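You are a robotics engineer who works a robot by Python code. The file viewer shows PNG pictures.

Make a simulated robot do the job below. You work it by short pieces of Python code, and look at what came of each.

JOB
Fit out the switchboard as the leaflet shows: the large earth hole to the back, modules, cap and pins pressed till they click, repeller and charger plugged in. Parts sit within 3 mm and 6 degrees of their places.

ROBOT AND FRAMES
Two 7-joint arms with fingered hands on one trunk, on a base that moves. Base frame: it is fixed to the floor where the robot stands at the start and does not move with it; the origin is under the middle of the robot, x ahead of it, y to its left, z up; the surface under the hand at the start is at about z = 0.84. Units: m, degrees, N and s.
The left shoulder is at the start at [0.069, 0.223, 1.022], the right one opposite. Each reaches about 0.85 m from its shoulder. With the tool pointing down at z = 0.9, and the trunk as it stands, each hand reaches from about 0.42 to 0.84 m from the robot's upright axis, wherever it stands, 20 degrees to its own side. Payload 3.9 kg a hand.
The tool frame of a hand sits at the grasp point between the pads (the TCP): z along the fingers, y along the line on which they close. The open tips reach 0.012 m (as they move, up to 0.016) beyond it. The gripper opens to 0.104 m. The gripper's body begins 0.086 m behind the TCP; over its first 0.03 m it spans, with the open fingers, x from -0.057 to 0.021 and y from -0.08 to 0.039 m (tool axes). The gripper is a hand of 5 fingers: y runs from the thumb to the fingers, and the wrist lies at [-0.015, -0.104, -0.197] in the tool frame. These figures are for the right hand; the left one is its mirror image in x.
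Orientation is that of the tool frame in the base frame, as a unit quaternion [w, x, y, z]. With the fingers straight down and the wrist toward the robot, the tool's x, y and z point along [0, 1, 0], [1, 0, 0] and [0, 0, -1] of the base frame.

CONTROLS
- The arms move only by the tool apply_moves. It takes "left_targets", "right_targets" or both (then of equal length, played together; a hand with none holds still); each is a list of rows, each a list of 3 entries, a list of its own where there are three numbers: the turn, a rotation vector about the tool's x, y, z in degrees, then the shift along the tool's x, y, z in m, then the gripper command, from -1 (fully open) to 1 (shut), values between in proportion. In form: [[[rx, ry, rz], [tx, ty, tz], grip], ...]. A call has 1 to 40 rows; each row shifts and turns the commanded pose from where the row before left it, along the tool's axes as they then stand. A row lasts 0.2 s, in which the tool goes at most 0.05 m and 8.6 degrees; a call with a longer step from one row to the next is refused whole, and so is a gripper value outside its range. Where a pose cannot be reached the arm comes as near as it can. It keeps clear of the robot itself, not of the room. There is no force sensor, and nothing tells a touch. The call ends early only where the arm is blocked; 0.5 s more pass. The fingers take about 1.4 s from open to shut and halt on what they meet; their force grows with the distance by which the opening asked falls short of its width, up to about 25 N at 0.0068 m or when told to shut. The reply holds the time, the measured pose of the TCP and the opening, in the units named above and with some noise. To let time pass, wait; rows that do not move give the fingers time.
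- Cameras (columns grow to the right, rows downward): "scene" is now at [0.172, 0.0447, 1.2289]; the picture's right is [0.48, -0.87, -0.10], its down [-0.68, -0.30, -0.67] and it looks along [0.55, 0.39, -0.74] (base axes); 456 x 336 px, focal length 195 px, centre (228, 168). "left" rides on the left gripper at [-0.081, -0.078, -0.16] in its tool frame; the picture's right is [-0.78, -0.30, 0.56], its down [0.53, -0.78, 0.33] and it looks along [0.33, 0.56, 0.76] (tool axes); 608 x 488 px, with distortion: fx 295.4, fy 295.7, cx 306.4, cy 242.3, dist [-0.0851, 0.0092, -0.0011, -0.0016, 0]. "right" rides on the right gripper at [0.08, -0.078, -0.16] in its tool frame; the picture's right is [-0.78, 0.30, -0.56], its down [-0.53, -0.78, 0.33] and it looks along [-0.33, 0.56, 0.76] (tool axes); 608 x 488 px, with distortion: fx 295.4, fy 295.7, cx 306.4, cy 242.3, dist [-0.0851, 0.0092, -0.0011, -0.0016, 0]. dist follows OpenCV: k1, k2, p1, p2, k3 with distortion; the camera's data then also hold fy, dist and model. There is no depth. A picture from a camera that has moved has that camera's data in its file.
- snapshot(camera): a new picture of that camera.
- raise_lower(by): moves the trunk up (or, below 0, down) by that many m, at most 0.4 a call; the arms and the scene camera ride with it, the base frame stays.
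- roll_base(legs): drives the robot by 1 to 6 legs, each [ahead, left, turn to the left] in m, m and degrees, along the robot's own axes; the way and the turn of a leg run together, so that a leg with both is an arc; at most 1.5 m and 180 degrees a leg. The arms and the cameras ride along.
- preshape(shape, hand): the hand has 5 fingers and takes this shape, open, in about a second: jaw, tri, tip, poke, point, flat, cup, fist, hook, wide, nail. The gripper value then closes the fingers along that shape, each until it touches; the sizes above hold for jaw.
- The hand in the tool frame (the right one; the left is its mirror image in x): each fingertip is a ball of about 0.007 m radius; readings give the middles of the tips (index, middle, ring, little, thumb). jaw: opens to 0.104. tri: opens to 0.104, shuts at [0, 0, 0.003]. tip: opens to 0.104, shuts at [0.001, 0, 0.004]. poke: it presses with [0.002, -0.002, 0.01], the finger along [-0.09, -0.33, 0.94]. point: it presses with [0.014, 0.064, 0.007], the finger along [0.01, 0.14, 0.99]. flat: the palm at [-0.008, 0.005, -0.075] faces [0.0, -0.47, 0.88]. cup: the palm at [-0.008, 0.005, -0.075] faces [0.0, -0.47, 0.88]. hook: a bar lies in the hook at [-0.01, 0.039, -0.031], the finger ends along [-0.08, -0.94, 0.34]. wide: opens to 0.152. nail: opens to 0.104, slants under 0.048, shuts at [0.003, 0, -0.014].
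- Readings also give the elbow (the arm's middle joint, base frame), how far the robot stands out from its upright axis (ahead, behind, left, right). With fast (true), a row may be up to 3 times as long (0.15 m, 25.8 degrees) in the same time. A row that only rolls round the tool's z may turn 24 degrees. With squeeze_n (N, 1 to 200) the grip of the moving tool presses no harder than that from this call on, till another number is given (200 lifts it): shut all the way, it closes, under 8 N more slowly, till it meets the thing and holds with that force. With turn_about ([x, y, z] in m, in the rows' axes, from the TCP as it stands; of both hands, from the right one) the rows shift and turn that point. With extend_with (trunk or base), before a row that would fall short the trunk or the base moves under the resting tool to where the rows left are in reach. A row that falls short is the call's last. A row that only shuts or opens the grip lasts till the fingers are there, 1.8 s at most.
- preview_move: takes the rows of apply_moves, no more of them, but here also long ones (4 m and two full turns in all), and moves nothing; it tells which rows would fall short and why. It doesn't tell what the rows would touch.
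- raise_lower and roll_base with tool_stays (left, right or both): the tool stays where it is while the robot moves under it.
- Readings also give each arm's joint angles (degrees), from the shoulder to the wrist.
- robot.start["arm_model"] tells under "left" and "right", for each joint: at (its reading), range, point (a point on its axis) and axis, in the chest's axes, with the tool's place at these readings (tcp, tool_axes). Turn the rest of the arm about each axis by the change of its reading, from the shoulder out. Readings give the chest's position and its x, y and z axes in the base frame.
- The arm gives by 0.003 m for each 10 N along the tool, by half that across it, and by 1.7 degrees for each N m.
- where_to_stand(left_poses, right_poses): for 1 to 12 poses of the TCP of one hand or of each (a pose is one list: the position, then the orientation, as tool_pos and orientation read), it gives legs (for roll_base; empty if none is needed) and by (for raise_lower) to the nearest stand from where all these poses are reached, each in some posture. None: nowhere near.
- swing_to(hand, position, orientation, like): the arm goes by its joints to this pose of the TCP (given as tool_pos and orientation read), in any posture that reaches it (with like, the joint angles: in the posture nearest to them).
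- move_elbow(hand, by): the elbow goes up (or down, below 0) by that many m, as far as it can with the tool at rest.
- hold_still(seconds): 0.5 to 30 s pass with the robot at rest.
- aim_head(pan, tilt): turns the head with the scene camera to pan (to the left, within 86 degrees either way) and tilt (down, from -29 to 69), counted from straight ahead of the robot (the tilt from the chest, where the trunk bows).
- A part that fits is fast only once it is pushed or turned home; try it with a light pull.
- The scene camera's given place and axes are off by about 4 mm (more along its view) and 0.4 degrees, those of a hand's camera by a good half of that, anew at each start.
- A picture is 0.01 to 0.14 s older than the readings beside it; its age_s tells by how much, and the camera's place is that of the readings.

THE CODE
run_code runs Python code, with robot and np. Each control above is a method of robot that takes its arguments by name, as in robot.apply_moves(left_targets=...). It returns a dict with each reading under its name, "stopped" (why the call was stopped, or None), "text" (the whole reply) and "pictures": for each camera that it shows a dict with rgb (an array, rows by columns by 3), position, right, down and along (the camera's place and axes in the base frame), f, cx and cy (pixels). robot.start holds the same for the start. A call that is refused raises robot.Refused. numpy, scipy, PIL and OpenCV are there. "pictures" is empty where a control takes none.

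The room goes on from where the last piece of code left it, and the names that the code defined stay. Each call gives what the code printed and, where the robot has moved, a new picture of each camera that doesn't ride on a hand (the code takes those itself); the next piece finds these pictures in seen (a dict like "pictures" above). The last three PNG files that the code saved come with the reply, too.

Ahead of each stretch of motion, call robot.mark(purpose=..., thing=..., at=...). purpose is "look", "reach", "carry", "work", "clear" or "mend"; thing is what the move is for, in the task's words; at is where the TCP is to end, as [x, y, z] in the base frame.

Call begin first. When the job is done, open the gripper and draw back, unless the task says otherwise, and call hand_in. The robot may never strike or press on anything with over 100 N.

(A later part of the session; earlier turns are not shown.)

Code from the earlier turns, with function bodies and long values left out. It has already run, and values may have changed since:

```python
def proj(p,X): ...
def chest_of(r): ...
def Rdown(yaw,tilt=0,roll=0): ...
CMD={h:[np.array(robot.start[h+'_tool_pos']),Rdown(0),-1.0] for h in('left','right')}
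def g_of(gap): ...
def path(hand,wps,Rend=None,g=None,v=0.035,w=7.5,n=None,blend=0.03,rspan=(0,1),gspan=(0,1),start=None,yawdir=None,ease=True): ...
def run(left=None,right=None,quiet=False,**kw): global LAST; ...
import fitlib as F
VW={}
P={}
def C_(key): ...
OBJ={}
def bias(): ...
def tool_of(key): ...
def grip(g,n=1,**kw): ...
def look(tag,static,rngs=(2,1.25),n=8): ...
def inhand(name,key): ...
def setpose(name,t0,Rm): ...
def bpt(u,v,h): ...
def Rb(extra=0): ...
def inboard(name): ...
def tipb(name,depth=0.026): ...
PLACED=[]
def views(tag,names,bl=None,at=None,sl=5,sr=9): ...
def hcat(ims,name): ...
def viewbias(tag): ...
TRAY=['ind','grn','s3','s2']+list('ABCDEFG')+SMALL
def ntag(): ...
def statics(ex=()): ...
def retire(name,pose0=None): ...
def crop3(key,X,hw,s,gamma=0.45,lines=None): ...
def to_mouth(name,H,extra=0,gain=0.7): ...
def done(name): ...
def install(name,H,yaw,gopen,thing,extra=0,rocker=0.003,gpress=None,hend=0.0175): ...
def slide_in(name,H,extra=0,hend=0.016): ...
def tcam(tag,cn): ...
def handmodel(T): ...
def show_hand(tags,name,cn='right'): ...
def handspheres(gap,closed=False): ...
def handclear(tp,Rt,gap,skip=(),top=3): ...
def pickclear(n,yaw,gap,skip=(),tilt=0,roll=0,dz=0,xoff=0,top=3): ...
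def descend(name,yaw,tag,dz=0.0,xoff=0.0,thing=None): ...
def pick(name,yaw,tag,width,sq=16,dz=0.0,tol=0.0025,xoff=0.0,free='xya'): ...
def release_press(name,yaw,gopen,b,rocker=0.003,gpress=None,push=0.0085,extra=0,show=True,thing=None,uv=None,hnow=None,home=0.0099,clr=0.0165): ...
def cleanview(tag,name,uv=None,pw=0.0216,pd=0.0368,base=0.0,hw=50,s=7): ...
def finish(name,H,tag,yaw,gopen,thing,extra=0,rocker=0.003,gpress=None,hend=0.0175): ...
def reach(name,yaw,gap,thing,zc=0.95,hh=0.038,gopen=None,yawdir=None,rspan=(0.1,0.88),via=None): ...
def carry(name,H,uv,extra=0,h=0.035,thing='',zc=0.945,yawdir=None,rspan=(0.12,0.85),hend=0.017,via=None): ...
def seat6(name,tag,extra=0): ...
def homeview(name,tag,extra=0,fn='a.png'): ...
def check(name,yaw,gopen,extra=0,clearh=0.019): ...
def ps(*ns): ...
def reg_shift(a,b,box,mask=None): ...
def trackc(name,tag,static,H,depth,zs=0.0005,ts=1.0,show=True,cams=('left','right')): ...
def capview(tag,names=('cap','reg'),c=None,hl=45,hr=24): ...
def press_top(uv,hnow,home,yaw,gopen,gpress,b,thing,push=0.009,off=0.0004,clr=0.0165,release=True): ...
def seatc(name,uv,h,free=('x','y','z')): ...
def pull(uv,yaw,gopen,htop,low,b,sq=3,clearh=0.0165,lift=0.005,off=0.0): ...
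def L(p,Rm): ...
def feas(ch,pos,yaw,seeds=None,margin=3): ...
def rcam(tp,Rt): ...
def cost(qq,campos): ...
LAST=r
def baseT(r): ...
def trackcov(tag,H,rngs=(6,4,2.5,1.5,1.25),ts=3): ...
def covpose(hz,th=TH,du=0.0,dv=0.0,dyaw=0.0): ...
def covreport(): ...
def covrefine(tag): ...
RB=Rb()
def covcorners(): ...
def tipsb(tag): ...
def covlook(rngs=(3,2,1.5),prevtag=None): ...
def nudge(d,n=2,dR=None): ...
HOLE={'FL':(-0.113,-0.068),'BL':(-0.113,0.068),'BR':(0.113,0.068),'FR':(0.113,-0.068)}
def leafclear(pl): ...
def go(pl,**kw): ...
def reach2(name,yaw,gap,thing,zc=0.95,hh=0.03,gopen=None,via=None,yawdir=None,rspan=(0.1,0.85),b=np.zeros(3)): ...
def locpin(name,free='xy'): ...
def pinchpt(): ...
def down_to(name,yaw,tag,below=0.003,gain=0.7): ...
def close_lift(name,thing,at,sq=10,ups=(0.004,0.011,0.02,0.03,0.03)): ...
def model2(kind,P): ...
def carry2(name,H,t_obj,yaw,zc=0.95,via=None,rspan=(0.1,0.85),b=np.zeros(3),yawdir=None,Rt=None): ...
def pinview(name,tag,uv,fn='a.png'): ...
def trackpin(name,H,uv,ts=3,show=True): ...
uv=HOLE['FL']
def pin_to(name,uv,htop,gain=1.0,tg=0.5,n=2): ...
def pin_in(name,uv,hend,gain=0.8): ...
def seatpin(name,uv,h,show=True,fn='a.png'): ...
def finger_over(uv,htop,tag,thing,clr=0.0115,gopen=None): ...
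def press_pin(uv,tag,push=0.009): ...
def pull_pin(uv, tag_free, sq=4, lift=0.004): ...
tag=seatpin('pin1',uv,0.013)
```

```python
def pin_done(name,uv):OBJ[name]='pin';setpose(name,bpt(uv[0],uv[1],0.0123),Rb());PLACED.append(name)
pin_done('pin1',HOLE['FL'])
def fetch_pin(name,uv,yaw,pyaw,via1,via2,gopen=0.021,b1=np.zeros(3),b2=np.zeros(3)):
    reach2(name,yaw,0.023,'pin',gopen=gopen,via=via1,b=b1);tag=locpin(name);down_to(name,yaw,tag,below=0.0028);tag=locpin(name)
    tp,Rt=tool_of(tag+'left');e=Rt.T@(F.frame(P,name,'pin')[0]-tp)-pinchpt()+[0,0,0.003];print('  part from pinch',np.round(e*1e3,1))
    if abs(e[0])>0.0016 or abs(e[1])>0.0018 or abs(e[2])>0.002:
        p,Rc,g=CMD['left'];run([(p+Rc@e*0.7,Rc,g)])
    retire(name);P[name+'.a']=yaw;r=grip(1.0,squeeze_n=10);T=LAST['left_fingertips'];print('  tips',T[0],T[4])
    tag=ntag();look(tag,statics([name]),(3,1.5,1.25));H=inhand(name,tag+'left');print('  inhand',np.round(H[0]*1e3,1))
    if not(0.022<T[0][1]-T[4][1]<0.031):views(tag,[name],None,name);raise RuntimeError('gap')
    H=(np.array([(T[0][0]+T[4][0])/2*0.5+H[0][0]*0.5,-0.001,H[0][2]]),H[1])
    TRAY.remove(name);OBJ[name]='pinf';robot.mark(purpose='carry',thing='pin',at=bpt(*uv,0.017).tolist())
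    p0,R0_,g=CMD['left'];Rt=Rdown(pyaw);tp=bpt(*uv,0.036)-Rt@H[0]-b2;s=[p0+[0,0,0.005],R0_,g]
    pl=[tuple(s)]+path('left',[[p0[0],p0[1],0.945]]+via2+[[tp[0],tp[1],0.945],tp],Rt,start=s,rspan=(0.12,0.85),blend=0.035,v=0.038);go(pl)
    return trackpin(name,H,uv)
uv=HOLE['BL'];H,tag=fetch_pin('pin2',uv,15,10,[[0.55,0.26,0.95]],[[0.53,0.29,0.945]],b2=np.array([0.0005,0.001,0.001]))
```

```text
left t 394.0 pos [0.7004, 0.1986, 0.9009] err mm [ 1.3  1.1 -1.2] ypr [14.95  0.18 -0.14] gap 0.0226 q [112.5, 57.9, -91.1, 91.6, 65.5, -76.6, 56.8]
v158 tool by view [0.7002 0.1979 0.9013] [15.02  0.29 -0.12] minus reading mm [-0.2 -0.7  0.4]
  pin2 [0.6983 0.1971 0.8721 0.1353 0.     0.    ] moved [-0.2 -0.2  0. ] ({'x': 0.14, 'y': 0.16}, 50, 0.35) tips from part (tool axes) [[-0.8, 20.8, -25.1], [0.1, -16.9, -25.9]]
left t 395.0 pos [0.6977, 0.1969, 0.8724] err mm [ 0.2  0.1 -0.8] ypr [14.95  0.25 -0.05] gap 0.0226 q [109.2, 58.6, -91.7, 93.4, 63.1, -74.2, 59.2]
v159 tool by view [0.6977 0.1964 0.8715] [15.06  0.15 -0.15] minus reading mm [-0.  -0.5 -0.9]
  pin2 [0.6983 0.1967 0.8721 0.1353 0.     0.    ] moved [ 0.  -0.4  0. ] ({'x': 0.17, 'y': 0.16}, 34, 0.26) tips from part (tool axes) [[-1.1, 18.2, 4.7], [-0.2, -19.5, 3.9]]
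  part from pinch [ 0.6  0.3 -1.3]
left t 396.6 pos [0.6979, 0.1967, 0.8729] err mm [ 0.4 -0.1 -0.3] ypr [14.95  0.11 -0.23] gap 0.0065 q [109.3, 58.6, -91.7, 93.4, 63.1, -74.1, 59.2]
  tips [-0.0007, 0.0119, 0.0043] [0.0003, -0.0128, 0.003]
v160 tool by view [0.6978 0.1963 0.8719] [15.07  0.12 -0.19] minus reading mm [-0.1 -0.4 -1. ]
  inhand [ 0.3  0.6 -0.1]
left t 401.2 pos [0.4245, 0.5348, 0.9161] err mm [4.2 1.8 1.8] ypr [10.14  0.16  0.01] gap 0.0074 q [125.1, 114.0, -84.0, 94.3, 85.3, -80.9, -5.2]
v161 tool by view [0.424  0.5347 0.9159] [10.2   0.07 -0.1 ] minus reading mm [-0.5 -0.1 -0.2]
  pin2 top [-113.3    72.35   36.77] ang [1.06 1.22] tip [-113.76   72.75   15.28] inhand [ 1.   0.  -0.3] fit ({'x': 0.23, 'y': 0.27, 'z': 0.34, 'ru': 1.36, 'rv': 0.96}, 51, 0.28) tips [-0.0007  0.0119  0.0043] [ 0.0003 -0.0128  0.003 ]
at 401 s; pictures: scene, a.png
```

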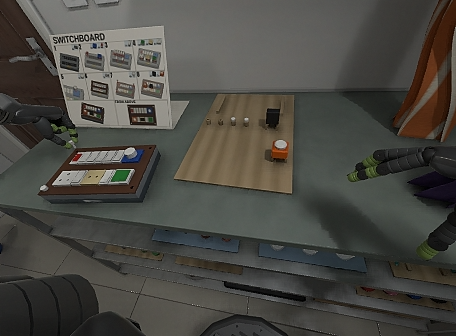

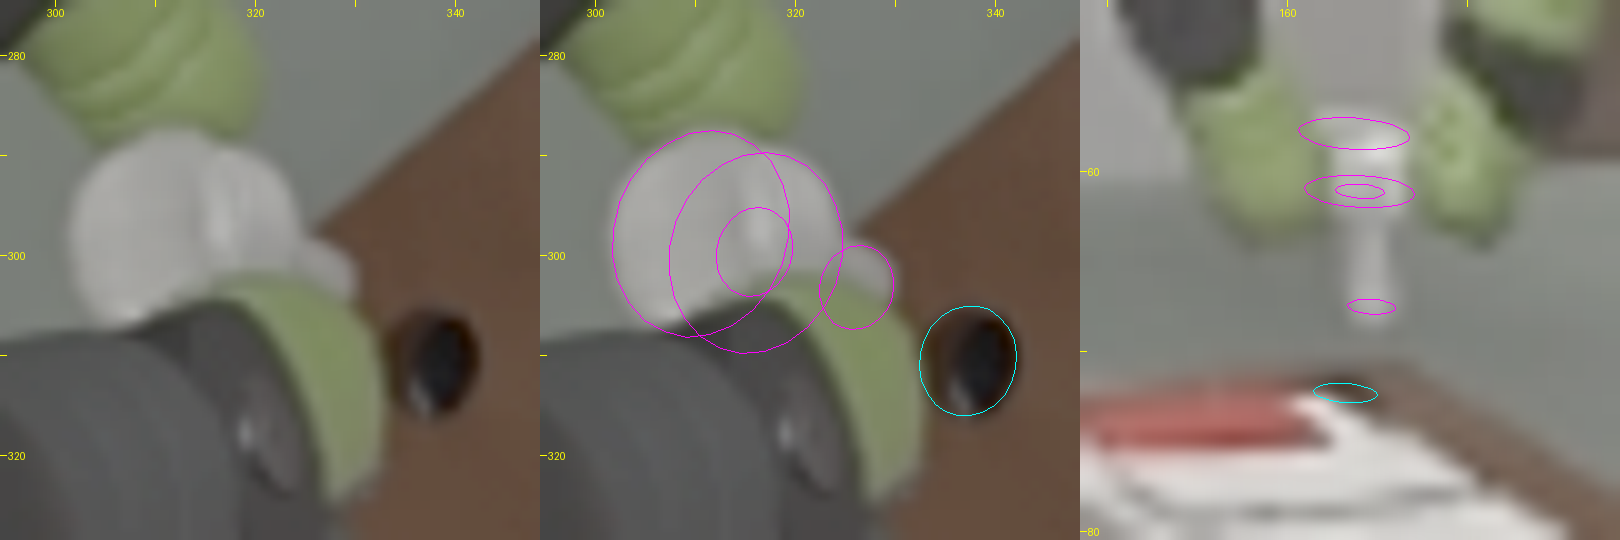

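```python
def pin_err(name,uv):return np.linalg.norm(tipb(name,0.0215)[:2]-(np.array(uv)+[0,-0.0002])*1e3)
def pin_insert(name,uv,H,g0=0.75):
    pin_to(name,uv,0.0305,gain=g0,n=3);H,tag=trackpin(name,H,uv,show=False)
    if pin_err(name,uv)>1.4:pin_to(name,uv,0.030,gain=0.75,tg=0.0);H,tag=trackpin(name,H,uv,show=False)
    if pin_err(name,uv)>1.4:pinview(name,tag,uv);raise RuntimeError('not centred')
    free=tag;pin_in(name,uv,0.0185);H,tag=trackpin(name,H,uv);return H,tag,free
H,tag,free=pin_insert('pin2',uv,H)
```

```text
left t 402.2 pos [0.4198, 0.5325, 0.9087] err mm [2.6 1.  0.7] ypr [10.14  0.63 -0.68] gap 0.0074 q [126.4, 114.9, -85.4, 94.9, 85.5, -81.2, -5.4]
v162 tool by view [0.4198 0.5327 0.9086] [10.11  0.5  -0.74] minus reading mm [ 0.   0.2 -0.1]
  pin2 top [-112.92   67.81   29.41] ang [0.47 0.19] tip [-112.99   67.99    7.91] inhand [ 1.1  0.1 -0.2] fit ({'x': 0.22, 'y': 0.26, 'z': 0.35, 'ru': 1.19, 'rv': 0.98}, 52, 0.34) tips [-0.0007  0.0119  0.0043] [ 0.0003 -0.0128  0.003 ]
left t 403.9 pos [0.4202, 0.5323, 0.8984] err mm [3.  0.8 1.3] ypr [10.14  0.54 -0.6 ] gap 0.0073 q [126.0, 115.7, -87.0, 95.3, 85.6, -79.2, -5.5]
v163 tool by view [0.4198 0.5322 0.8983] [10.11  0.47 -0.72] minus reading mm [-0.4 -0.1 -0.1]
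  pin2 top [-113.18   68.18   19.29] ang [1.67 0.56] tip [-113.39   68.81   -2.2 ] inhand [ 1.8  0.5 -0.5] fit ({'x': 0.26, 'y': 0.31, 'z': 0.37, 'ru': 2.62, 'rv': 2.5}, 35, 0.36) tips [-0.0015  0.0112  0.004 ] [ 0.0003 -0.0113  0.0027]
at 404 s; pictures: scene, a.png
```

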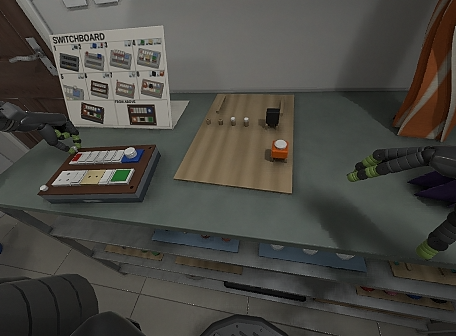

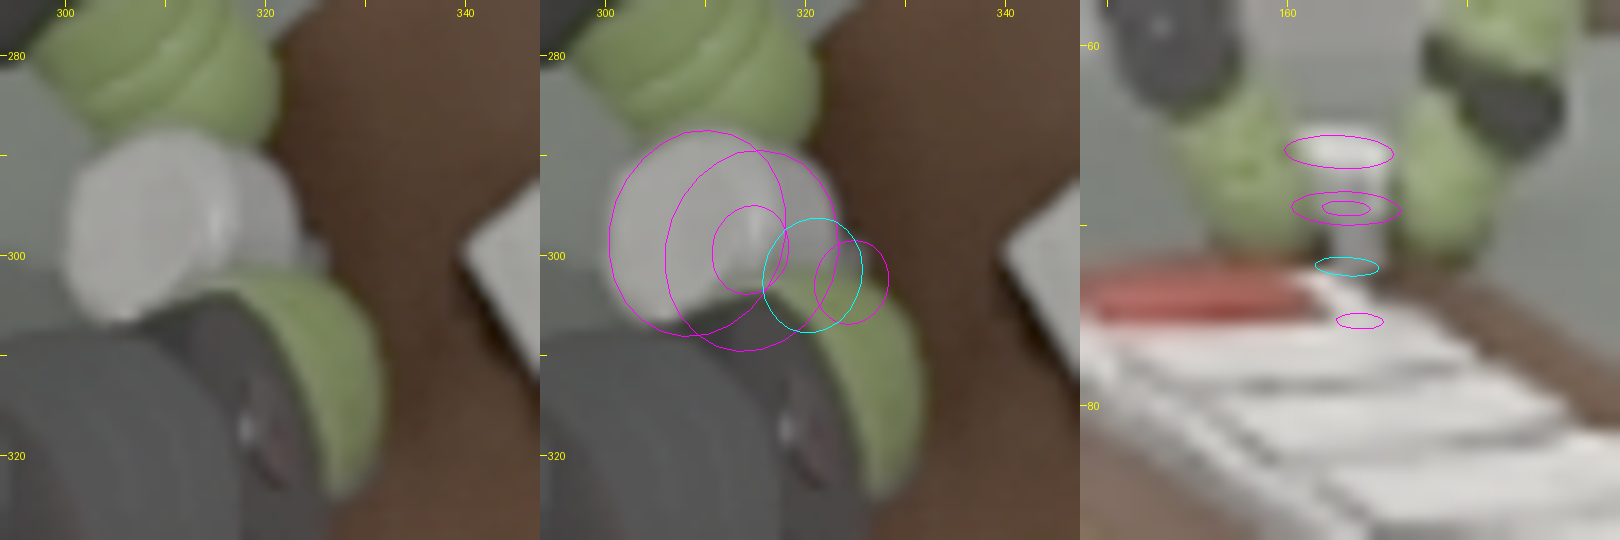

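```python
def pin_press(name,uv,tag):
    h=inboard(name)[0][2];assert h<0.0208
    p,Rt,g=CMD['left'];tp,Rv=tool_of(tag+'left');ix=RB.T@(tp+Rv@np.array([-0.0005,0.0180,0.0042])-bpt(0,0,0));d=RB@(np.array([uv[0],uv[1],h+0.0115])-ix);go_=g_of(0.021)
    robot.mark(purpose='work',thing='pin',at=(p+d-[0,0,0.009]).tolist())
    pl=[(p,Rt,go_)]*2+path('left',[p+[0,0,d[2]+0.003],p+d+[0,0,0.002],p+d],Rt,start=[p,Rt,go_],v=0.012,blend=0.005,ease=False);run(pl+[pl[-1]])
    tag=seatpin(name,uv,h,show=False);ix=tipsb(tag)[0]
    if np.linalg.norm(ix[:2]-uv)>0.0035 or not 0.015<inboard(name)[0][2]<0.0215:seatpin(name,uv,h);raise RuntimeError('finger off')
    press_pin(uv,tag);return seatpin(name,uv,0.0125)
tag=pin_press('pin2',uv,tag)
```

```text
left t 406.3 pos [0.3991, 0.5283, 0.9134] err mm [-0.3 -2.2 -0. ] ypr [10.22  0.54 -0.6 ] gap 0.0208 q [125.5, 117.5, -82.8, 97.0, 86.4, -82.8, -5.9]
v164 tool by view [0.3999 0.5307 0.914 ] [10.22  0.44 -0.64] minus reading mm [0.8 2.4 0.6]
  seat pin2 [-113.29   67.91   19.47] ({'x': 0.2, 'y': 0.22, 'z': 0.5}, 35, 0.31) TCP over board 34.6 tips [[-114.1, 65.7, 31.0], [-120.5, 29.2, 32.0]]
left t 408.2 pos [0.4026, 0.529, 0.9064] err mm [ 1.4 -1.3 12. ] ypr [10.07 -0.75 -0.72] gap 0.0193 q [126.6, 118.2, -85.0, 97.3, 86.2, -80.4, -6.3]
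  tips [-0.0003, 0.0148, 0.0049] [0.0004, -0.0192, 0.0028]
v165 tool by view [0.4036 0.5289 0.9059] [10.14 -0.84 -0.64] minus reading mm [ 1.  -0.1 -0.5]
  seat pin2 [-112.53   68.18   12.03] ({'x': 0.19, 'y': 0.23, 'z': 0.48}, 42, 0.47) TCP over board 26.5 tips [[-111.0, 65.6, 21.8], [-117.5, 32.2, 23.4]]
at 408 s; pictures: scene, a.png
```

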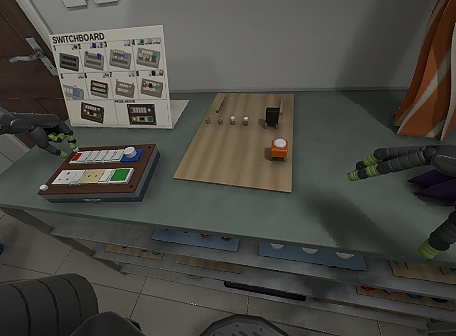

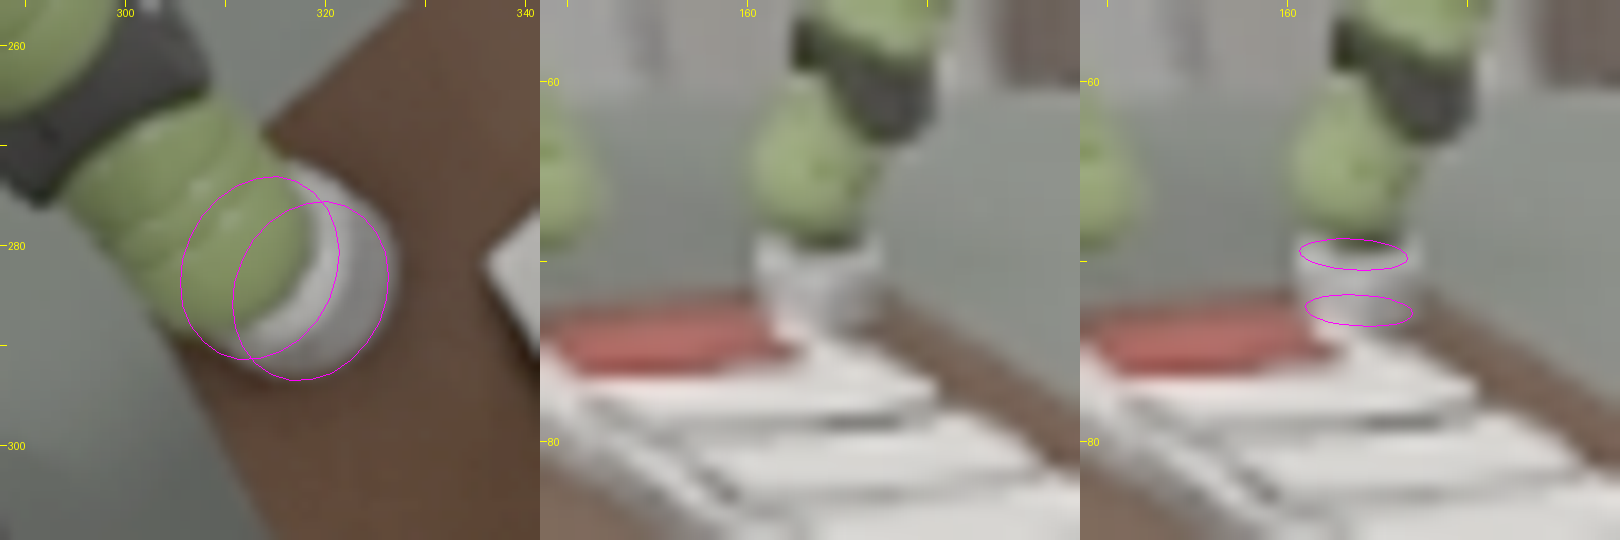

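```python
pull_pin(uv,free);tag=seatpin('pin2',uv,0.0125)
```

```text
left t 411.2 pos [0.4186, 0.5323, 0.8999] err mm [ 0.9 -0.5  0.2] ypr [10.06  0.62 -0.52] gap 0.0043 q [125.0, 115.7, -85.6, 95.2, 86.1, -79.5, -5.6]
  tips [-0.0011, 0.0093, 0.0047] [0.0, -0.0106, 0.0028]
v166 tool by view [0.4191 0.5327 0.9005] [10.1   0.49 -0.65] minus reading mm [0.5 0.4 0.6]
  seat pin2 [-112.85   68.08   12.95] ({'x': 0.21, 'y': 0.24, 'z': 0.51}, 25, 0.41) TCP over board 21.1 tips [[-109.4, 75.9, 16.3], [-113.9, 56.5, 18.4]]
at 411 s; pictures: scene, a.png
```

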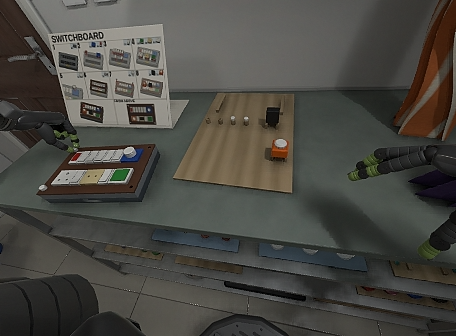

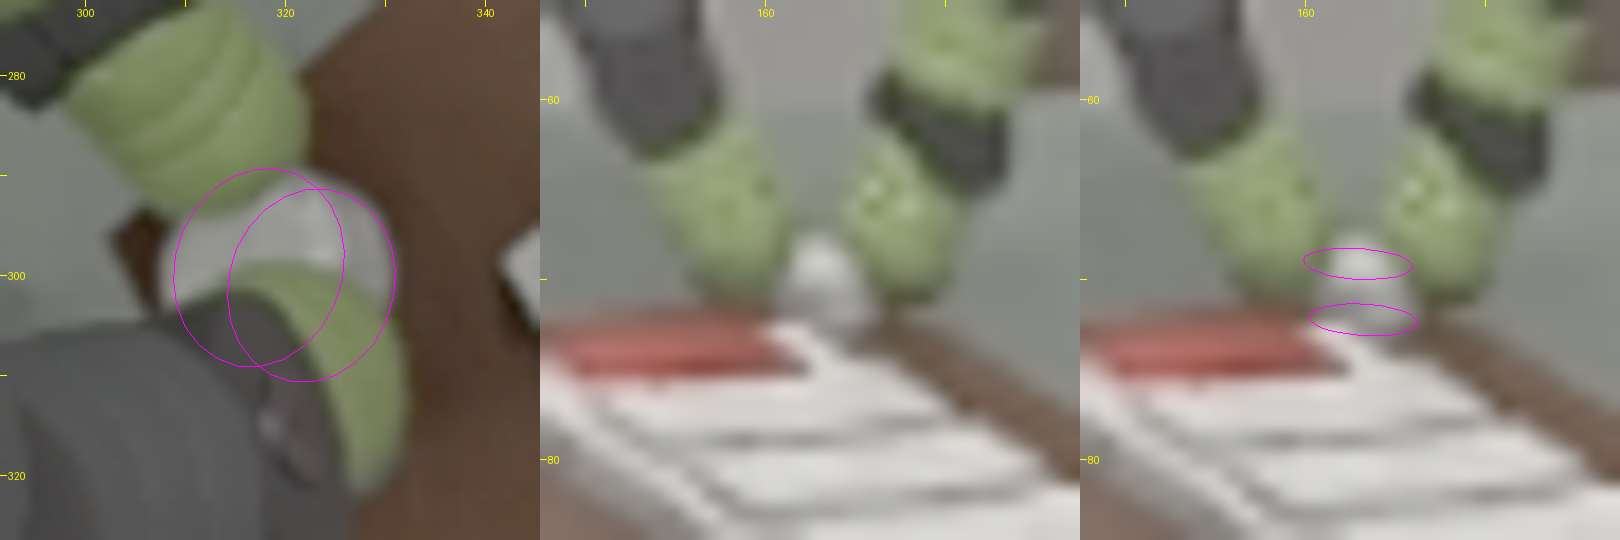

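```python
pin_done('pin2',HOLE['BL'])
uv=HOLE['BR'];H,tag=fetch_pin('pin3',uv,20,26,[[0.53,0.29,0.95]],[],b2=np.array([0.0,0.0,0.001]))
hcat([crop3(k,bpt(-0.113,0.068,0.01),12,20,0.55) for k in('v165right','v166right',tag+'right')],'b.png')
```

```text
left t 416.6 pos [0.7054, 0.1522, 0.9044] err mm [-0.6 -2.7  2. ] ypr [19.79  0.35 -0.1 ] gap 0.0249 q [112.2, 50.8, -90.5, 91.0, 63.0, -82.3, 66.6]
v167 tool by view [0.7056 0.1515 0.9045] [19.8   0.18  0.13] minus reading mm [ 0.2 -0.7  0.1]
  pin3 [ 0.7055  0.1545  0.8724 -0.0295  0.      0.    ] moved [ 0.1 -0.2  0. ] ({'x': 0.15, 'y': 0.17}, 49, 0.33) tips from part (tool axes) [[-2.3, 16.5, -27.6], [-3.5, -21.4, -29.1]]
left t 417.7 pos [0.7073, 0.1548, 0.8702] err mm [ 1.5 -2.1 -1.3] ypr [19.79  0.35 -0.1 ] gap 0.0249 q [108.5, 51.6, -91.2, 91.8, 60.3, -79.3, 68.2]
v168 tool by view [0.7068 0.1551 0.8706] [19.8   0.23  0.06] minus reading mm [-0.5  0.3  0.4]
  pin3 [ 0.7054  0.1544  0.8724 -0.0295  0.      0.    ] moved [-0.1 -0.1  0. ] ({'x': 0.21, 'y': 0.22}, 31, 0.51) tips from part (tool axes) [[0.7, 19.1, 6.4], [-0.5, -18.8, 4.9]]
  part from pinch [-0.1 -0.5 -2.6]
left t 418.2 pos [0.7065, 0.1554, 0.8722] err mm [ 1.1 -1.3 -1.1] ypr [19.79  0.35 -0.1 ] gap 0.0249 q [108.6, 51.8, -91.1, 91.8, 60.4, -79.5, 68.1]
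left t 419.8 pos [0.7066, 0.1553, 0.8722] err mm [ 1.2 -1.4 -1.1] ypr [19.79  0.35 -0.1 ] gap 0.0116 q [108.6, 51.7, -91.1, 91.8, 60.4, -79.5, 68.1]
  tips [-0.0007, 0.0107, 0.0044] [-0.0002, -0.0131, 0.0019]
v169 tool by view [0.706  0.1558 0.8724] [19.8   0.17  0.1 ] minus reading mm [-0.6  0.5  0.2]
  inhand [-1.2 -1.   0.1]
left t 422.6 pos [0.4981, 0.325, 0.9147] err mm [0.7 2.4 0.2] ypr [25.83  0.19 -0.12] gap 0.0115 q [117.9, 96.8, -85.2, 125.5, 68.7, -88.7, 57.7]
v170 tool by view [0.4979 0.3237 0.9136] [25.99  0.3  -0.2 ] minus reading mm [-0.2 -1.3 -1.1]
  pin3 top [112.06  69.01  34.3 ] ang [-0.68 -0.24] tip [112.15  68.75  12.8 ] inhand [-0.8 -0.9 -0.1] fit ({'x': 0.18, 'y': 0.3, 'z': 0.34, 'ru': 1.01, 'rv': 0.89}, 57, 0.33) tips [-0.0007  0.0107  0.0044] [-0.0002 -0.0131  0.0019]
at 423 s; pictures: scene, a.png, b.png
```

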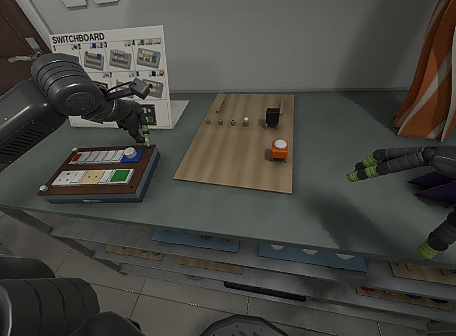

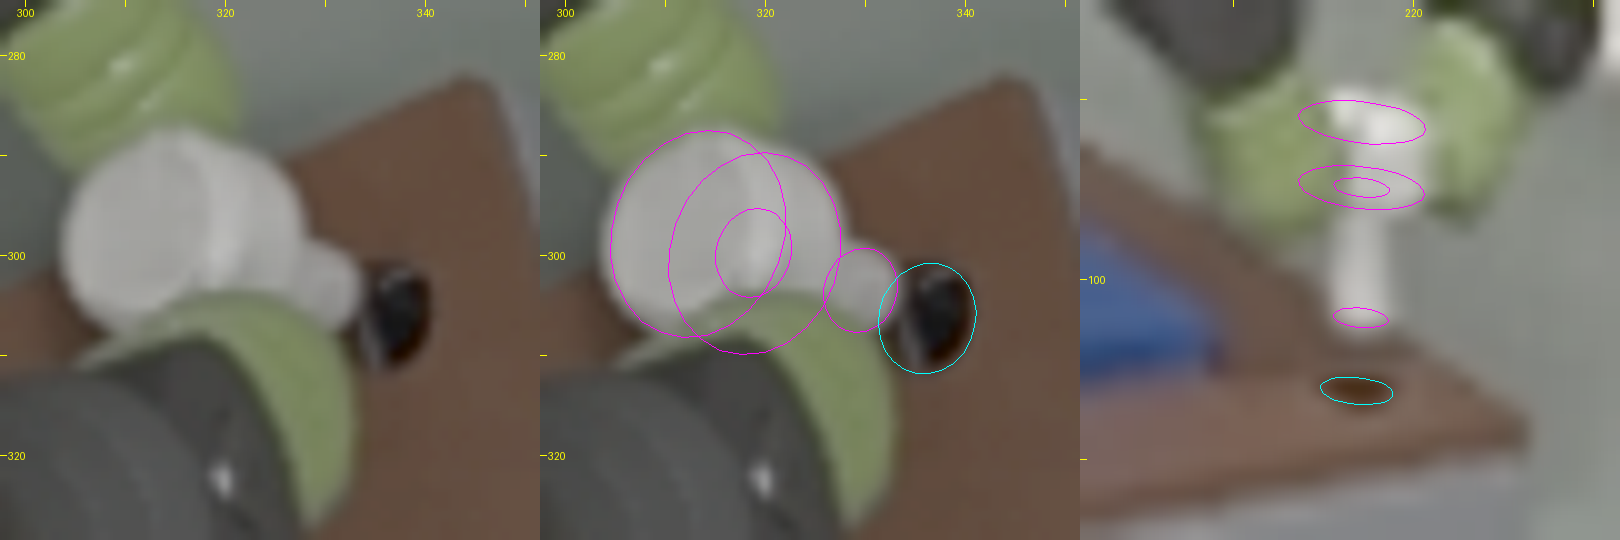

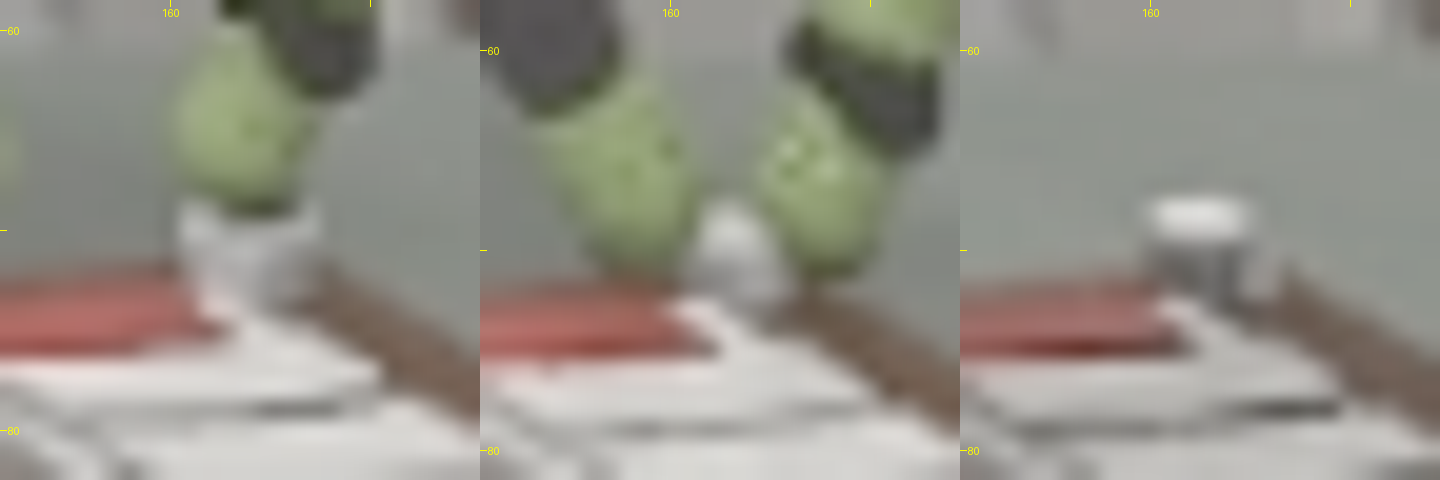

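```python
H,tag,free=pin_insert('pin3',uv,H,g0=0.6)
tag=pin_press('pin3',uv,tag)
```

```text
left t 423.5 pos [0.4985, 0.322, 0.9102] err mm [ 1.6  0.2 -0.5] ypr [26.09 -0.23  0.28] gap 0.0115 q [117.5, 96.8, -85.5, 126.3, 67.8, -88.6, 58.5]
v171 tool by view [0.4973 0.3223 0.9107] [26.01 -0.2   0.23] minus reading mm [-1.2  0.3  0.5]
  pin3 top [113.27  67.9   31.53] ang [-0.36  0.28] tip [113.17  67.76  10.04] inhand [-0.9 -1.  -0.2] fit ({'x': 0.18, 'y': 0.32, 'z': 0.35, 'ru': 1.02, 'rv': 0.96}, 51, 0.3) tips [-0.0007  0.0107  0.0044] [-0.0002 -0.0131  0.0019]
left t 425.1 pos [0.4978, 0.3227, 0.8995] err mm [0.9 0.9 1.8] ypr [26.09 -0.33  0.34] gap 0.0116 q [116.1, 97.5, -86.5, 126.9, 66.4, -86.6, 59.2]
v172 tool by view [0.4976 0.3227 0.8992] [25.98 -0.28  0.28] minus reading mm [-0.2 -0.  -0.3]
  pin3 top [112.83  68.45  20.3 ] ang [0.56 0.27] tip [112.73  68.66  -1.2 ] inhand [-0.7 -0.7 -0.5] fit ({'x': 0.22, 'y': 0.36, 'z': 0.36, 'ru': 2.57, 'rv': 2.43}, 35, 0.33) tips [-0.0007  0.0107  0.0044] [-0.0002 -0.0131  0.0019]
left t 427.5 pos [0.4816, 0.312, 0.914] err mm [ 1.8 -1.1  0.3] ypr [25.99 -0.49  0.3 ] gap 0.0205 q [117.2, 98.1, -83.5, 130.0, 68.8, -90.5, 60.2]
v173 tool by view [0.4819 0.3129 0.9139] [26.1  -0.24  0.19] minus reading mm [ 0.3  0.9 -0.1]
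  seat pin3 [113.    68.05  20.02] ({'x': 0.14, 'y': 0.25, 'z': 0.45}, 45, 0.34) TCP over board 34.5 tips [[113.8, 68.7, 30.8], [116.8, 33.1, 31.0]]
left t 429.1 pos [0.482, 0.3126, 0.9061] err mm [ 2.8 -0.8 11.2] ypr [25.74 -1.62 -0.2 ] gap 0.0196 q [115.7, 99.6, -84.4, 131.1, 66.8, -87.4, 60.8]
  tips [0.0003, 0.017, 0.0041] [0.001, -0.0179, 0.0034]
v174 tool by view [0.4818 0.3126 0.9055] [25.83 -1.53 -0.19] minus reading mm [-0.2 -0.  -0.6]
  seat pin3 [113.04  68.01  12.15] ({'x': 0.15, 'y': 0.24, 'z': 0.42}, 49, 0.33) TCP over board 26.1 tips [[114.1, 67.8, 22.4], [117.0, 33.0, 22.2]]
at 429 s; pictures: scene, a.png
```

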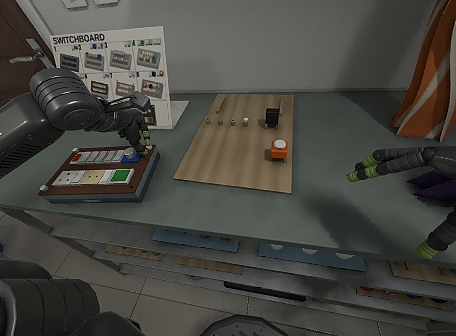

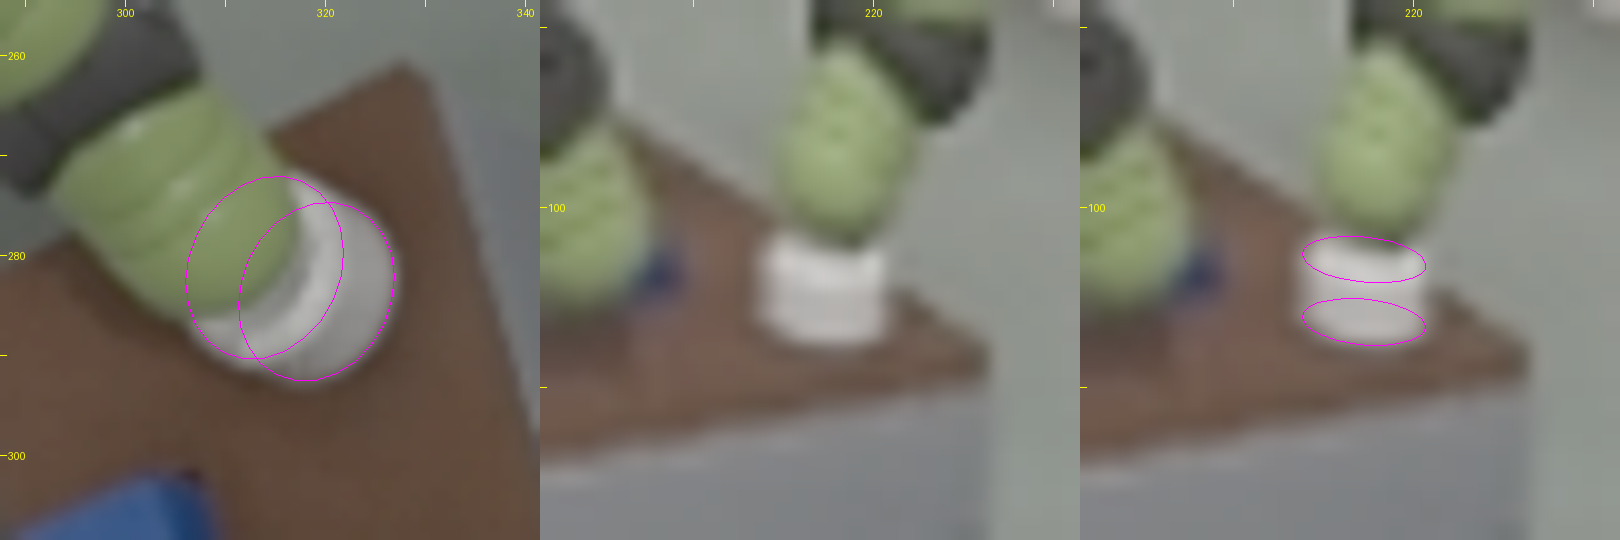

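```python
pull_pin(uv,free);tag=seatpin('pin3',uv,0.0125)
print([(y,pickclear('pin4',y,0.023,skip=('pin1','pin2','pin3'),top=2)) for y in(-40,-20,0)])
```

```text
left t 432.3 pos [0.4963, 0.3229, 0.9014] err mm [-0.6  1.8  1.2] ypr [25.99 -0.1   0.06] gap 0.004 q [114.1, 97.4, -84.2, 126.8, 67.0, -86.7, 59.1]
  tips [-0.0006, 0.0079, 0.0036] [0.0005, -0.0109, 0.003]
v175 tool by view [0.4973 0.3223 0.9012] [25.95 -0.19  0.1 ] minus reading mm [ 1.  -0.6 -0.2]
  seat pin3 [113.05  68.05  12.3 ] ({'x': 0.16, 'y': 0.25, 'z': 0.45}, 31, 0.16) TCP over board 21.8 tips [[112.1, 76.6, 18.2], [112.9, 57.8, 18.8]]
[(-40, [(25.1, 'chg', 'idx'), (138.6, 'rep', 'th')]), (-20, [(35.7, 'chg', 'idx'), (124.4, 'rep', 'th')]), (0, [(47.5, 'chg', 'idx'), (109.1, 'rep', 'th')])]
at 432 s; pictures: scene, a.png
```

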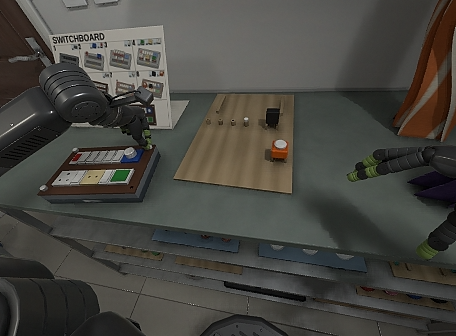

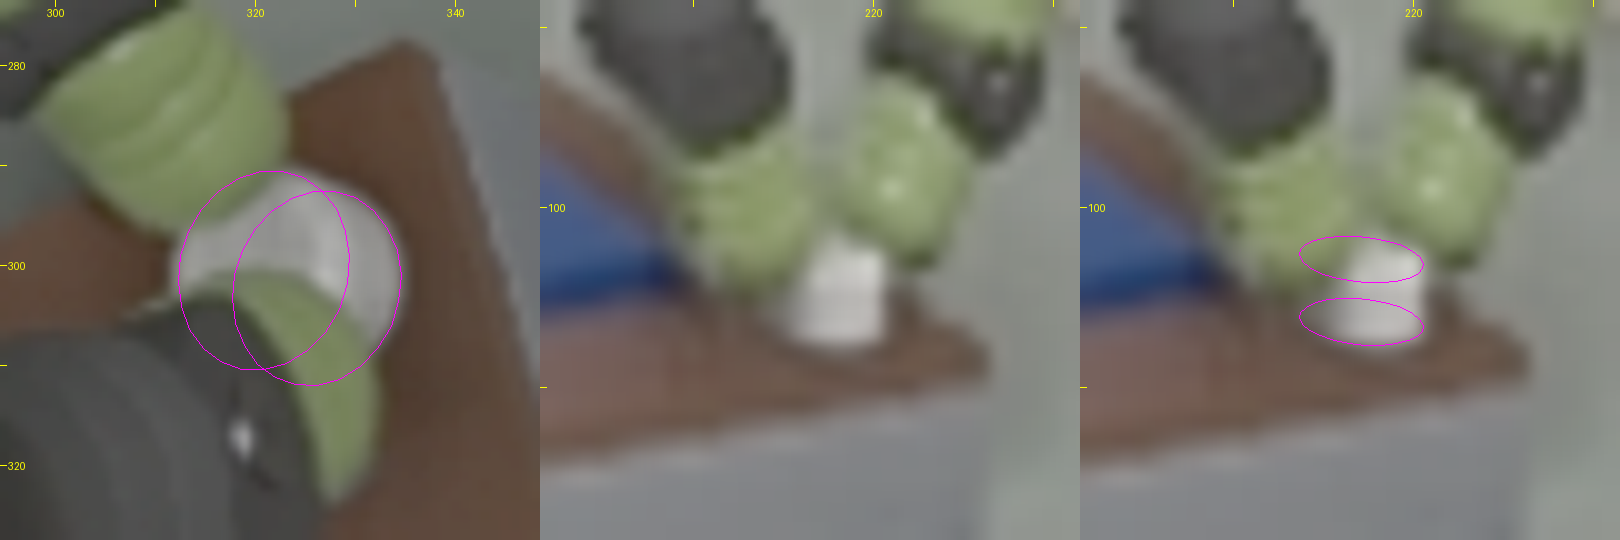

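```python
pin_done('pin3',HOLE['BR'])
uv=HOLE['FR'];ch=chest_of(LAST)
for y in(-42,-48):print(y,[np.round(feas(ch,bpt(*uv,0.016)-Rdown(y)[:,1]*d,y)[0]) for d in(0,0.019)],handclear(bpt(*uv,0.0165),Rdown(y),0.022,skip=('cover','board','pin4'),top=1))
H,tag=fetch_pin('pin4',uv,-5,-45,[],[],b2=np.array([0.0,0.0,0.0005]))
```

```text
-42 [array([141., 120., -97., 131., 107., -88., -19.]), array([141., 123., -95., 131., 108., -91., -21.])] [(10.5, 'grn', 'th')]
-48 [array([141., 119., -98., 129., 110., -89., -25.]), array([141., 122., -96., 128., 111., -92., -27.])] [(8.7, 'grn', 'th')]
left t 436.1 pos [0.7133, 0.1133, 0.9005] err mm [ 0.1  0.9 -1.8] ypr [-5.11 -0.08 -0.08] gap 0.0225 q [112.0, 50.8, -89.8, 88.9, 72.0, -69.3, 42.3]
v176 tool by view [0.7145 0.1146 0.901 ] [-5.17 -0.12 -0.26] minus reading mm [1.2 1.3 0.5]
  pin4 [0.7125 0.112  0.8723 0.0091 0.     0.    ] moved [-0.1 -0.4  0. ] ({'x': 0.14, 'y': 0.14}, 52, 0.31) tips from part (tool axes) [[2.3, 20.9, -25.1], [2.5, -17.8, -25.4]]
left t 437.1 pos [0.7104, 0.1112, 0.8735] err mm [-1.1  0.7 -0.3] ypr [-5.11 -0.01 -0.16] gap 0.0225 q [109.7, 51.5, -91.8, 90.7, 69.7, -66.2, 44.9]
v177 tool by view [0.7118 0.1118 0.8721] [-5.16  0.03 -0.22] minus reading mm [ 1.4  0.6 -1.4]
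  pin4 [0.7127 0.1119 0.8723 0.0091 0.     0.    ] moved [ 0.2 -0.1  0. ] ({'x': 0.18, 'y': 0.14}, 39, 0.25) tips from part (tool axes) [[-0.5, 18.1, 3.8], [-0.3, -20.6, 3.5]]
  part from pinch [ 0.4  0.8 -0.6]
left t 438.3 pos [0.7108, 0.1114, 0.874] err mm [-0.7  0.9  0.2] ypr [-5.11 -0.01 -0.16] gap 0.0089 q [109.7, 51.5, -91.8, 90.6, 69.7, -66.2, 44.8]
  tips [-0.0009, 0.0113, 0.0038] [-0.0003, -0.0119, 0.0028]
v178 tool by view [0.7119 0.1119 0.8724] [-5.13 -0.   -0.22] minus reading mm [ 1.1  0.5 -1.6]
  inhand [0.1 0.7 0.1]
left t 442.4 pos [0.3703, 0.2761, 0.9118] err mm [ 0.4  1.6 -3.2] ypr [-45.18   0.13  -0.32] gap 0.0082 q [122.4, 117.0, -82.4, 128.8, 114.8, -82.2, -23.1]
v179 tool by view [0.3708 0.2765 0.9129] [-45.28   0.1   -0.33] minus reading mm [0.5 0.4 1.1]
  pin4 top [112.71 -65.69  33.59] ang [0.46 0.76] tip [112.42 -65.51  12.09] inhand [-0.1  0.4 -0.1] fit ({'x': 0.32, 'y': 0.14, 'z': 0.34, 'ru': 1.5, 'rv': 1.19}, 43, 0.36) tips [-0.0009  0.0113  0.0038] [-0.0013 -0.0126  0.0034]
at 442 s; pictures: scene, a.png
```

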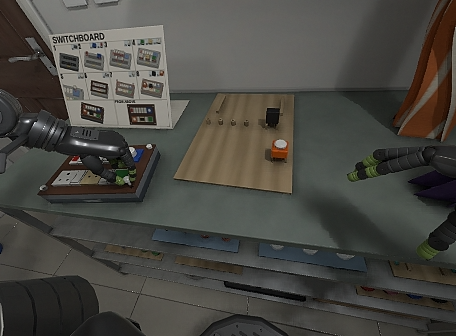

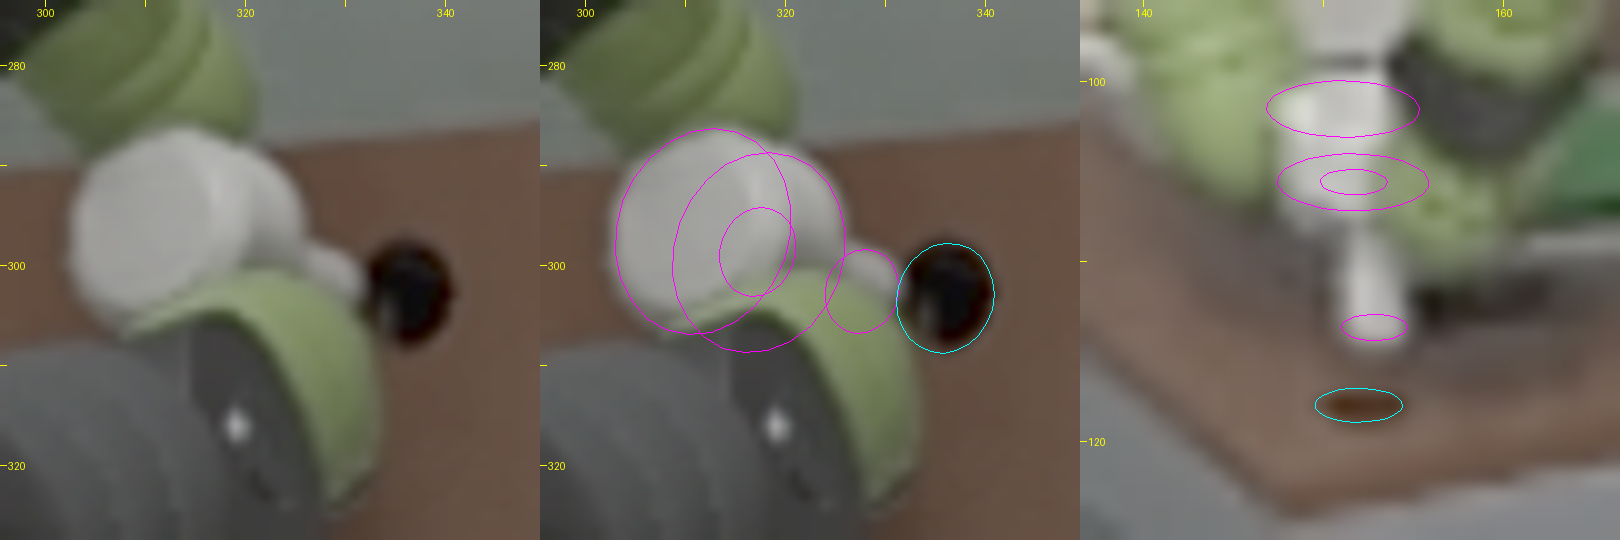

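```python
H,tag,free=pin_insert('pin4',uv,H,g0=0.7)
tag=pin_press('pin4',uv,tag)
```

```text
left t 443.3 pos [0.3701, 0.2753, 0.9113] err mm [ 1.8  1.6 -0.6] ypr [-45.23  -0.36  -0.64] gap 0.0077 q [122.5, 117.7, -82.6, 129.1, 115.1, -81.8, -23.4]
v180 tool by view [0.3693 0.2752 0.9119] [-45.23  -0.38  -0.46] minus reading mm [-0.8 -0.1  0.6]
  pin4 top [113.09 -67.26  32.52] ang [ 0.36 -0.01] tip [113.09 -67.13  11.02] inhand [ 0.3  0.3 -0. ] fit ({'x': 0.32, 'y': 0.15, 'z': 0.33, 'ru': 1.26, 'rv': 0.94}, 44, 0.32) tips [-0.0009  0.0113  0.0038] [-0.0001 -0.0122  0.0031]
left t 444.9 pos [0.3696, 0.2747, 0.898] err mm [2.1 1.3 0.1] ypr [-45.08  -0.29  -0.49] gap 0.0077 q [121.6, 118.9, -84.8, 129.9, 113.9, -79.6, -24.8]
v181 tool by view [0.3692 0.275  0.8982] [-45.08  -0.36  -0.35] minus reading mm [-0.4  0.3  0.2]
  pin4 top [113.36 -67.19  18.98] ang [-0.18 -0.46] tip [113.53 -67.26  -2.52] inhand [ 0.5  0.5 -0.2] fit ({'x': 0.37, 'y': 0.18, 'z': 0.36, 'ru': 2.59, 'rv': 2.43}, 35, 0.39) tips [-0.0009  0.0113  0.0038] [-0.0001 -0.0122  0.0031]
left t 447.6 pos [0.3557, 0.2878, 0.9149] err mm [0.7 1.2 1.2] ypr [-45.08  -0.29  -0.49] gap 0.0232 q [121.9, 120.5, -80.8, 128.3, 116.9, -83.9, -26.3]
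v182 tool by view [0.3562 0.288  0.9138] [-45.09  -0.31  -0.44] minus reading mm [ 0.5  0.2 -1.1]
  seat pin4 [113.17 -67.96  19.27] ({'x': 0.24, 'y': 0.14, 'z': 0.45}, 36, 0.37) TCP over board 34.4 tips [[113.3, -67.8, 30.5], [78.6, -83.3, 31.3]]
left t 449.5 pos [0.3574, 0.285, 0.9044] err mm [ 2.6 -1.8  9.2] ypr [-45.18  -1.47  -0.36] gap 0.0202 q [122.9, 121.6, -83.5, 128.8, 116.0, -82.0, -27.6]
  tips [-0.0005, 0.0156, 0.0038] [0.0006, -0.0194, 0.003]
v183 tool by view [0.3573 0.2857 0.9052] [-45.11  -1.41  -0.23] minus reading mm [-0.1  0.7  0.8]
  seat pin4 [113.14 -67.98  12.53] ({'x': 0.21, 'y': 0.12, 'z': 0.41}, 45, 0.34) TCP over board 25.8 tips [[113.5, -69.3, 22.4], [81.3, -83.1, 22.4]]
at 450 s; pictures: scene, a.png
```

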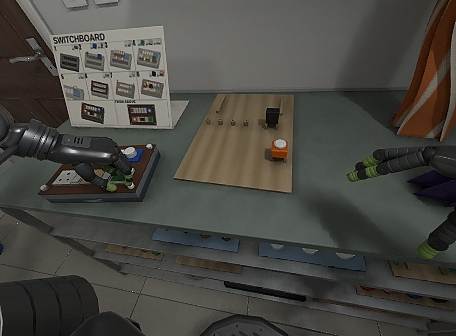

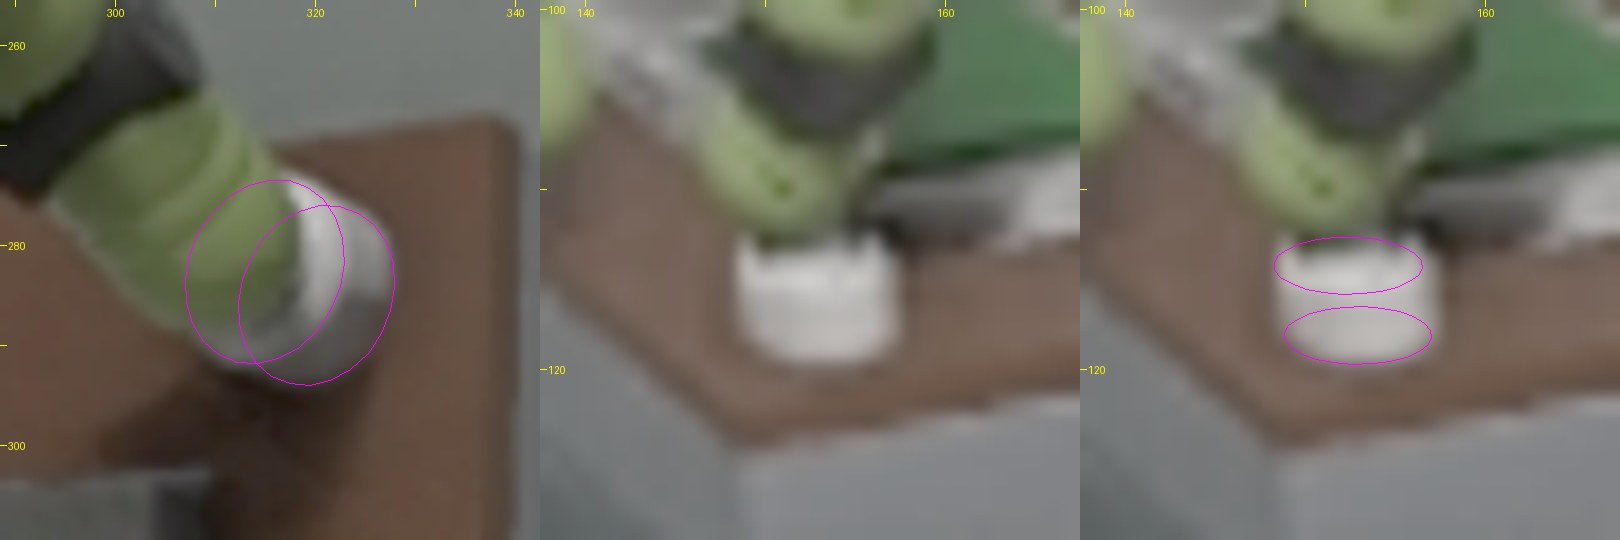

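```python
pull_pin(uv,free);tag=seatpin('pin4',uv,0.0125)
c=F.frame(P,'rep','rep')[0];Rr=F.frame(P,'rep','rep')[1];cand=[]
for k in VW:
    try:q=C_(k)
    except Exception:continue
    uvp=proj(q,c-[0,0,0.035]);d=q['position']-(c-[0,0,0.035]);n=np.linalg.norm(d)
    if 15<uvp[0]<q['rgb'].shape[1]-15 and 15<uvp[1]<q['rgb'].shape[0]-15 and (d@np.array(q['along']))<0:cand.append((round(float(np.degrees(np.arcsin(d[2]/n)))),round(float(np.degrees(np.arctan2(d[1],d[0])))),round(float(n),2),k,np.round(uvp).astype(int).tolist()))
for x in sorted(cand)[::max(1,len(cand)//45)]:print(x)
```

```text
left t 452.7 pos [0.3709, 0.2738, 0.9023] err mm [2.6 0.6 2.1] ypr [-45.18  -0.29  -0.49] gap 0.0048 q [120.8, 118.4, -83.6, 129.7, 114.4, -79.5, -24.5]
  tips [-0.0014, 0.0062, 0.0042] [-0.0004, -0.0114, 0.0024]
v184 tool by view [0.3702 0.2737 0.9025] [-45.23  -0.44  -0.56] minus reading mm [-0.7 -0.1  0.2]
  seat pin4 [113.29 -68.07  12.53] ({'x': 0.24, 'y': 0.15, 'z': 0.5}, 23, 0.28) TCP over board 23.1 tips [[120.9, -66.0, 18.9], [104.5, -72.5, 20.6]]
(17, 119, 0.67, 'v22left', [235, 43])
(18, 118, 0.67, 'v28left', [231, 46])
(19, 118, 0.67, 'v20left', [244, 39])
(24, 139, 0.49, 'v181left', [274, 63])
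(26, 139, 0.5, 'v180left', [279, 70])
(35, 100, 0.32, 'v113left', [339, 87])
(36, -133, 0.46, 'v132right', [339, 214])
(36, -133, 0.46, 'v137right', [340, 215])
(36, -133, 0.46, 'v142right', [340, 214])
(36, -133, 0.46, 'v147right', [339, 214])
(36, -133, 0.46, 'v152right', [340, 215])
(36, -133, 0.46, 'v157right', [340, 215])
(36, -133, 0.46, 'v162right', [340, 215])
(36, -133, 0.46, 'v167right', [340, 214])
(36, -133, 0.46, 'v172right', [340, 214])
(36, -133, 0.46, 'v177right', [340, 214])
(36, -133, 0.46, 'v182right', [340, 215])
(40, 100, 0.34, 'v111left', [354, 111])
(42, -120, 0.51, 'v105right', [243, 239])
(42, -120, 0.51, 'v115right', [244, 239])
(42, -120, 0.51, 'v121right', [243, 239])
(42, -120, 0.51, 'v19right', [243, 239])
(42, -120, 0.51, 'v2right', [243, 238])
(42, -120, 0.51, 'v3right', [243, 239])
(42, -120, 0.51, 'v44right', [244, 239])
(42, -120, 0.51, 'v50right', [243, 239])
(42, -120, 0.51, 'v59right', [243, 239])
(42, -120, 0.51, 'v63right', [243, 239])
(42, -120, 0.51, 'v69right', [244, 239])
(42, -120, 0.51, 'v75right', [243, 239])
(42, -120, 0.51, 'v81right', [244, 239])
(42, -120, 0.51, 'v89right', [244, 239])
(42, -120, 0.51, 'v95right', [243, 239])
(43, -120, 0.51, 'v107right', [244, 239])
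(43, -120, 0.51, 'v116right', [244, 239])
(43, -120, 0.51, 'v125right', [243, 239])
(43, -120, 0.51, 'v16right', [243, 239])
(43, -120, 0.51, 'v24right', [244, 239])
(43, -120, 0.51, 'v35right', [244, 239])
(43, -120, 0.51, 'v48right', [244, 239])
(43, -120, 0.51, 'v65right', [244, 239])
(43, -120, 0.51, 'v82right', [244, 239])
(43, -120, 0.51, 'v97right', [244, 239])
(45, 105, 0.31, 'v94left', [240, 411])
(53, 115, 0.21, 'v76left', [396, 180])
(58, 169, 0.48, 'v0right', [233, 222])
(67, 139, 0.29, 'v128left', [556, 222])
at 453 s; pictures: scene, a.png
```

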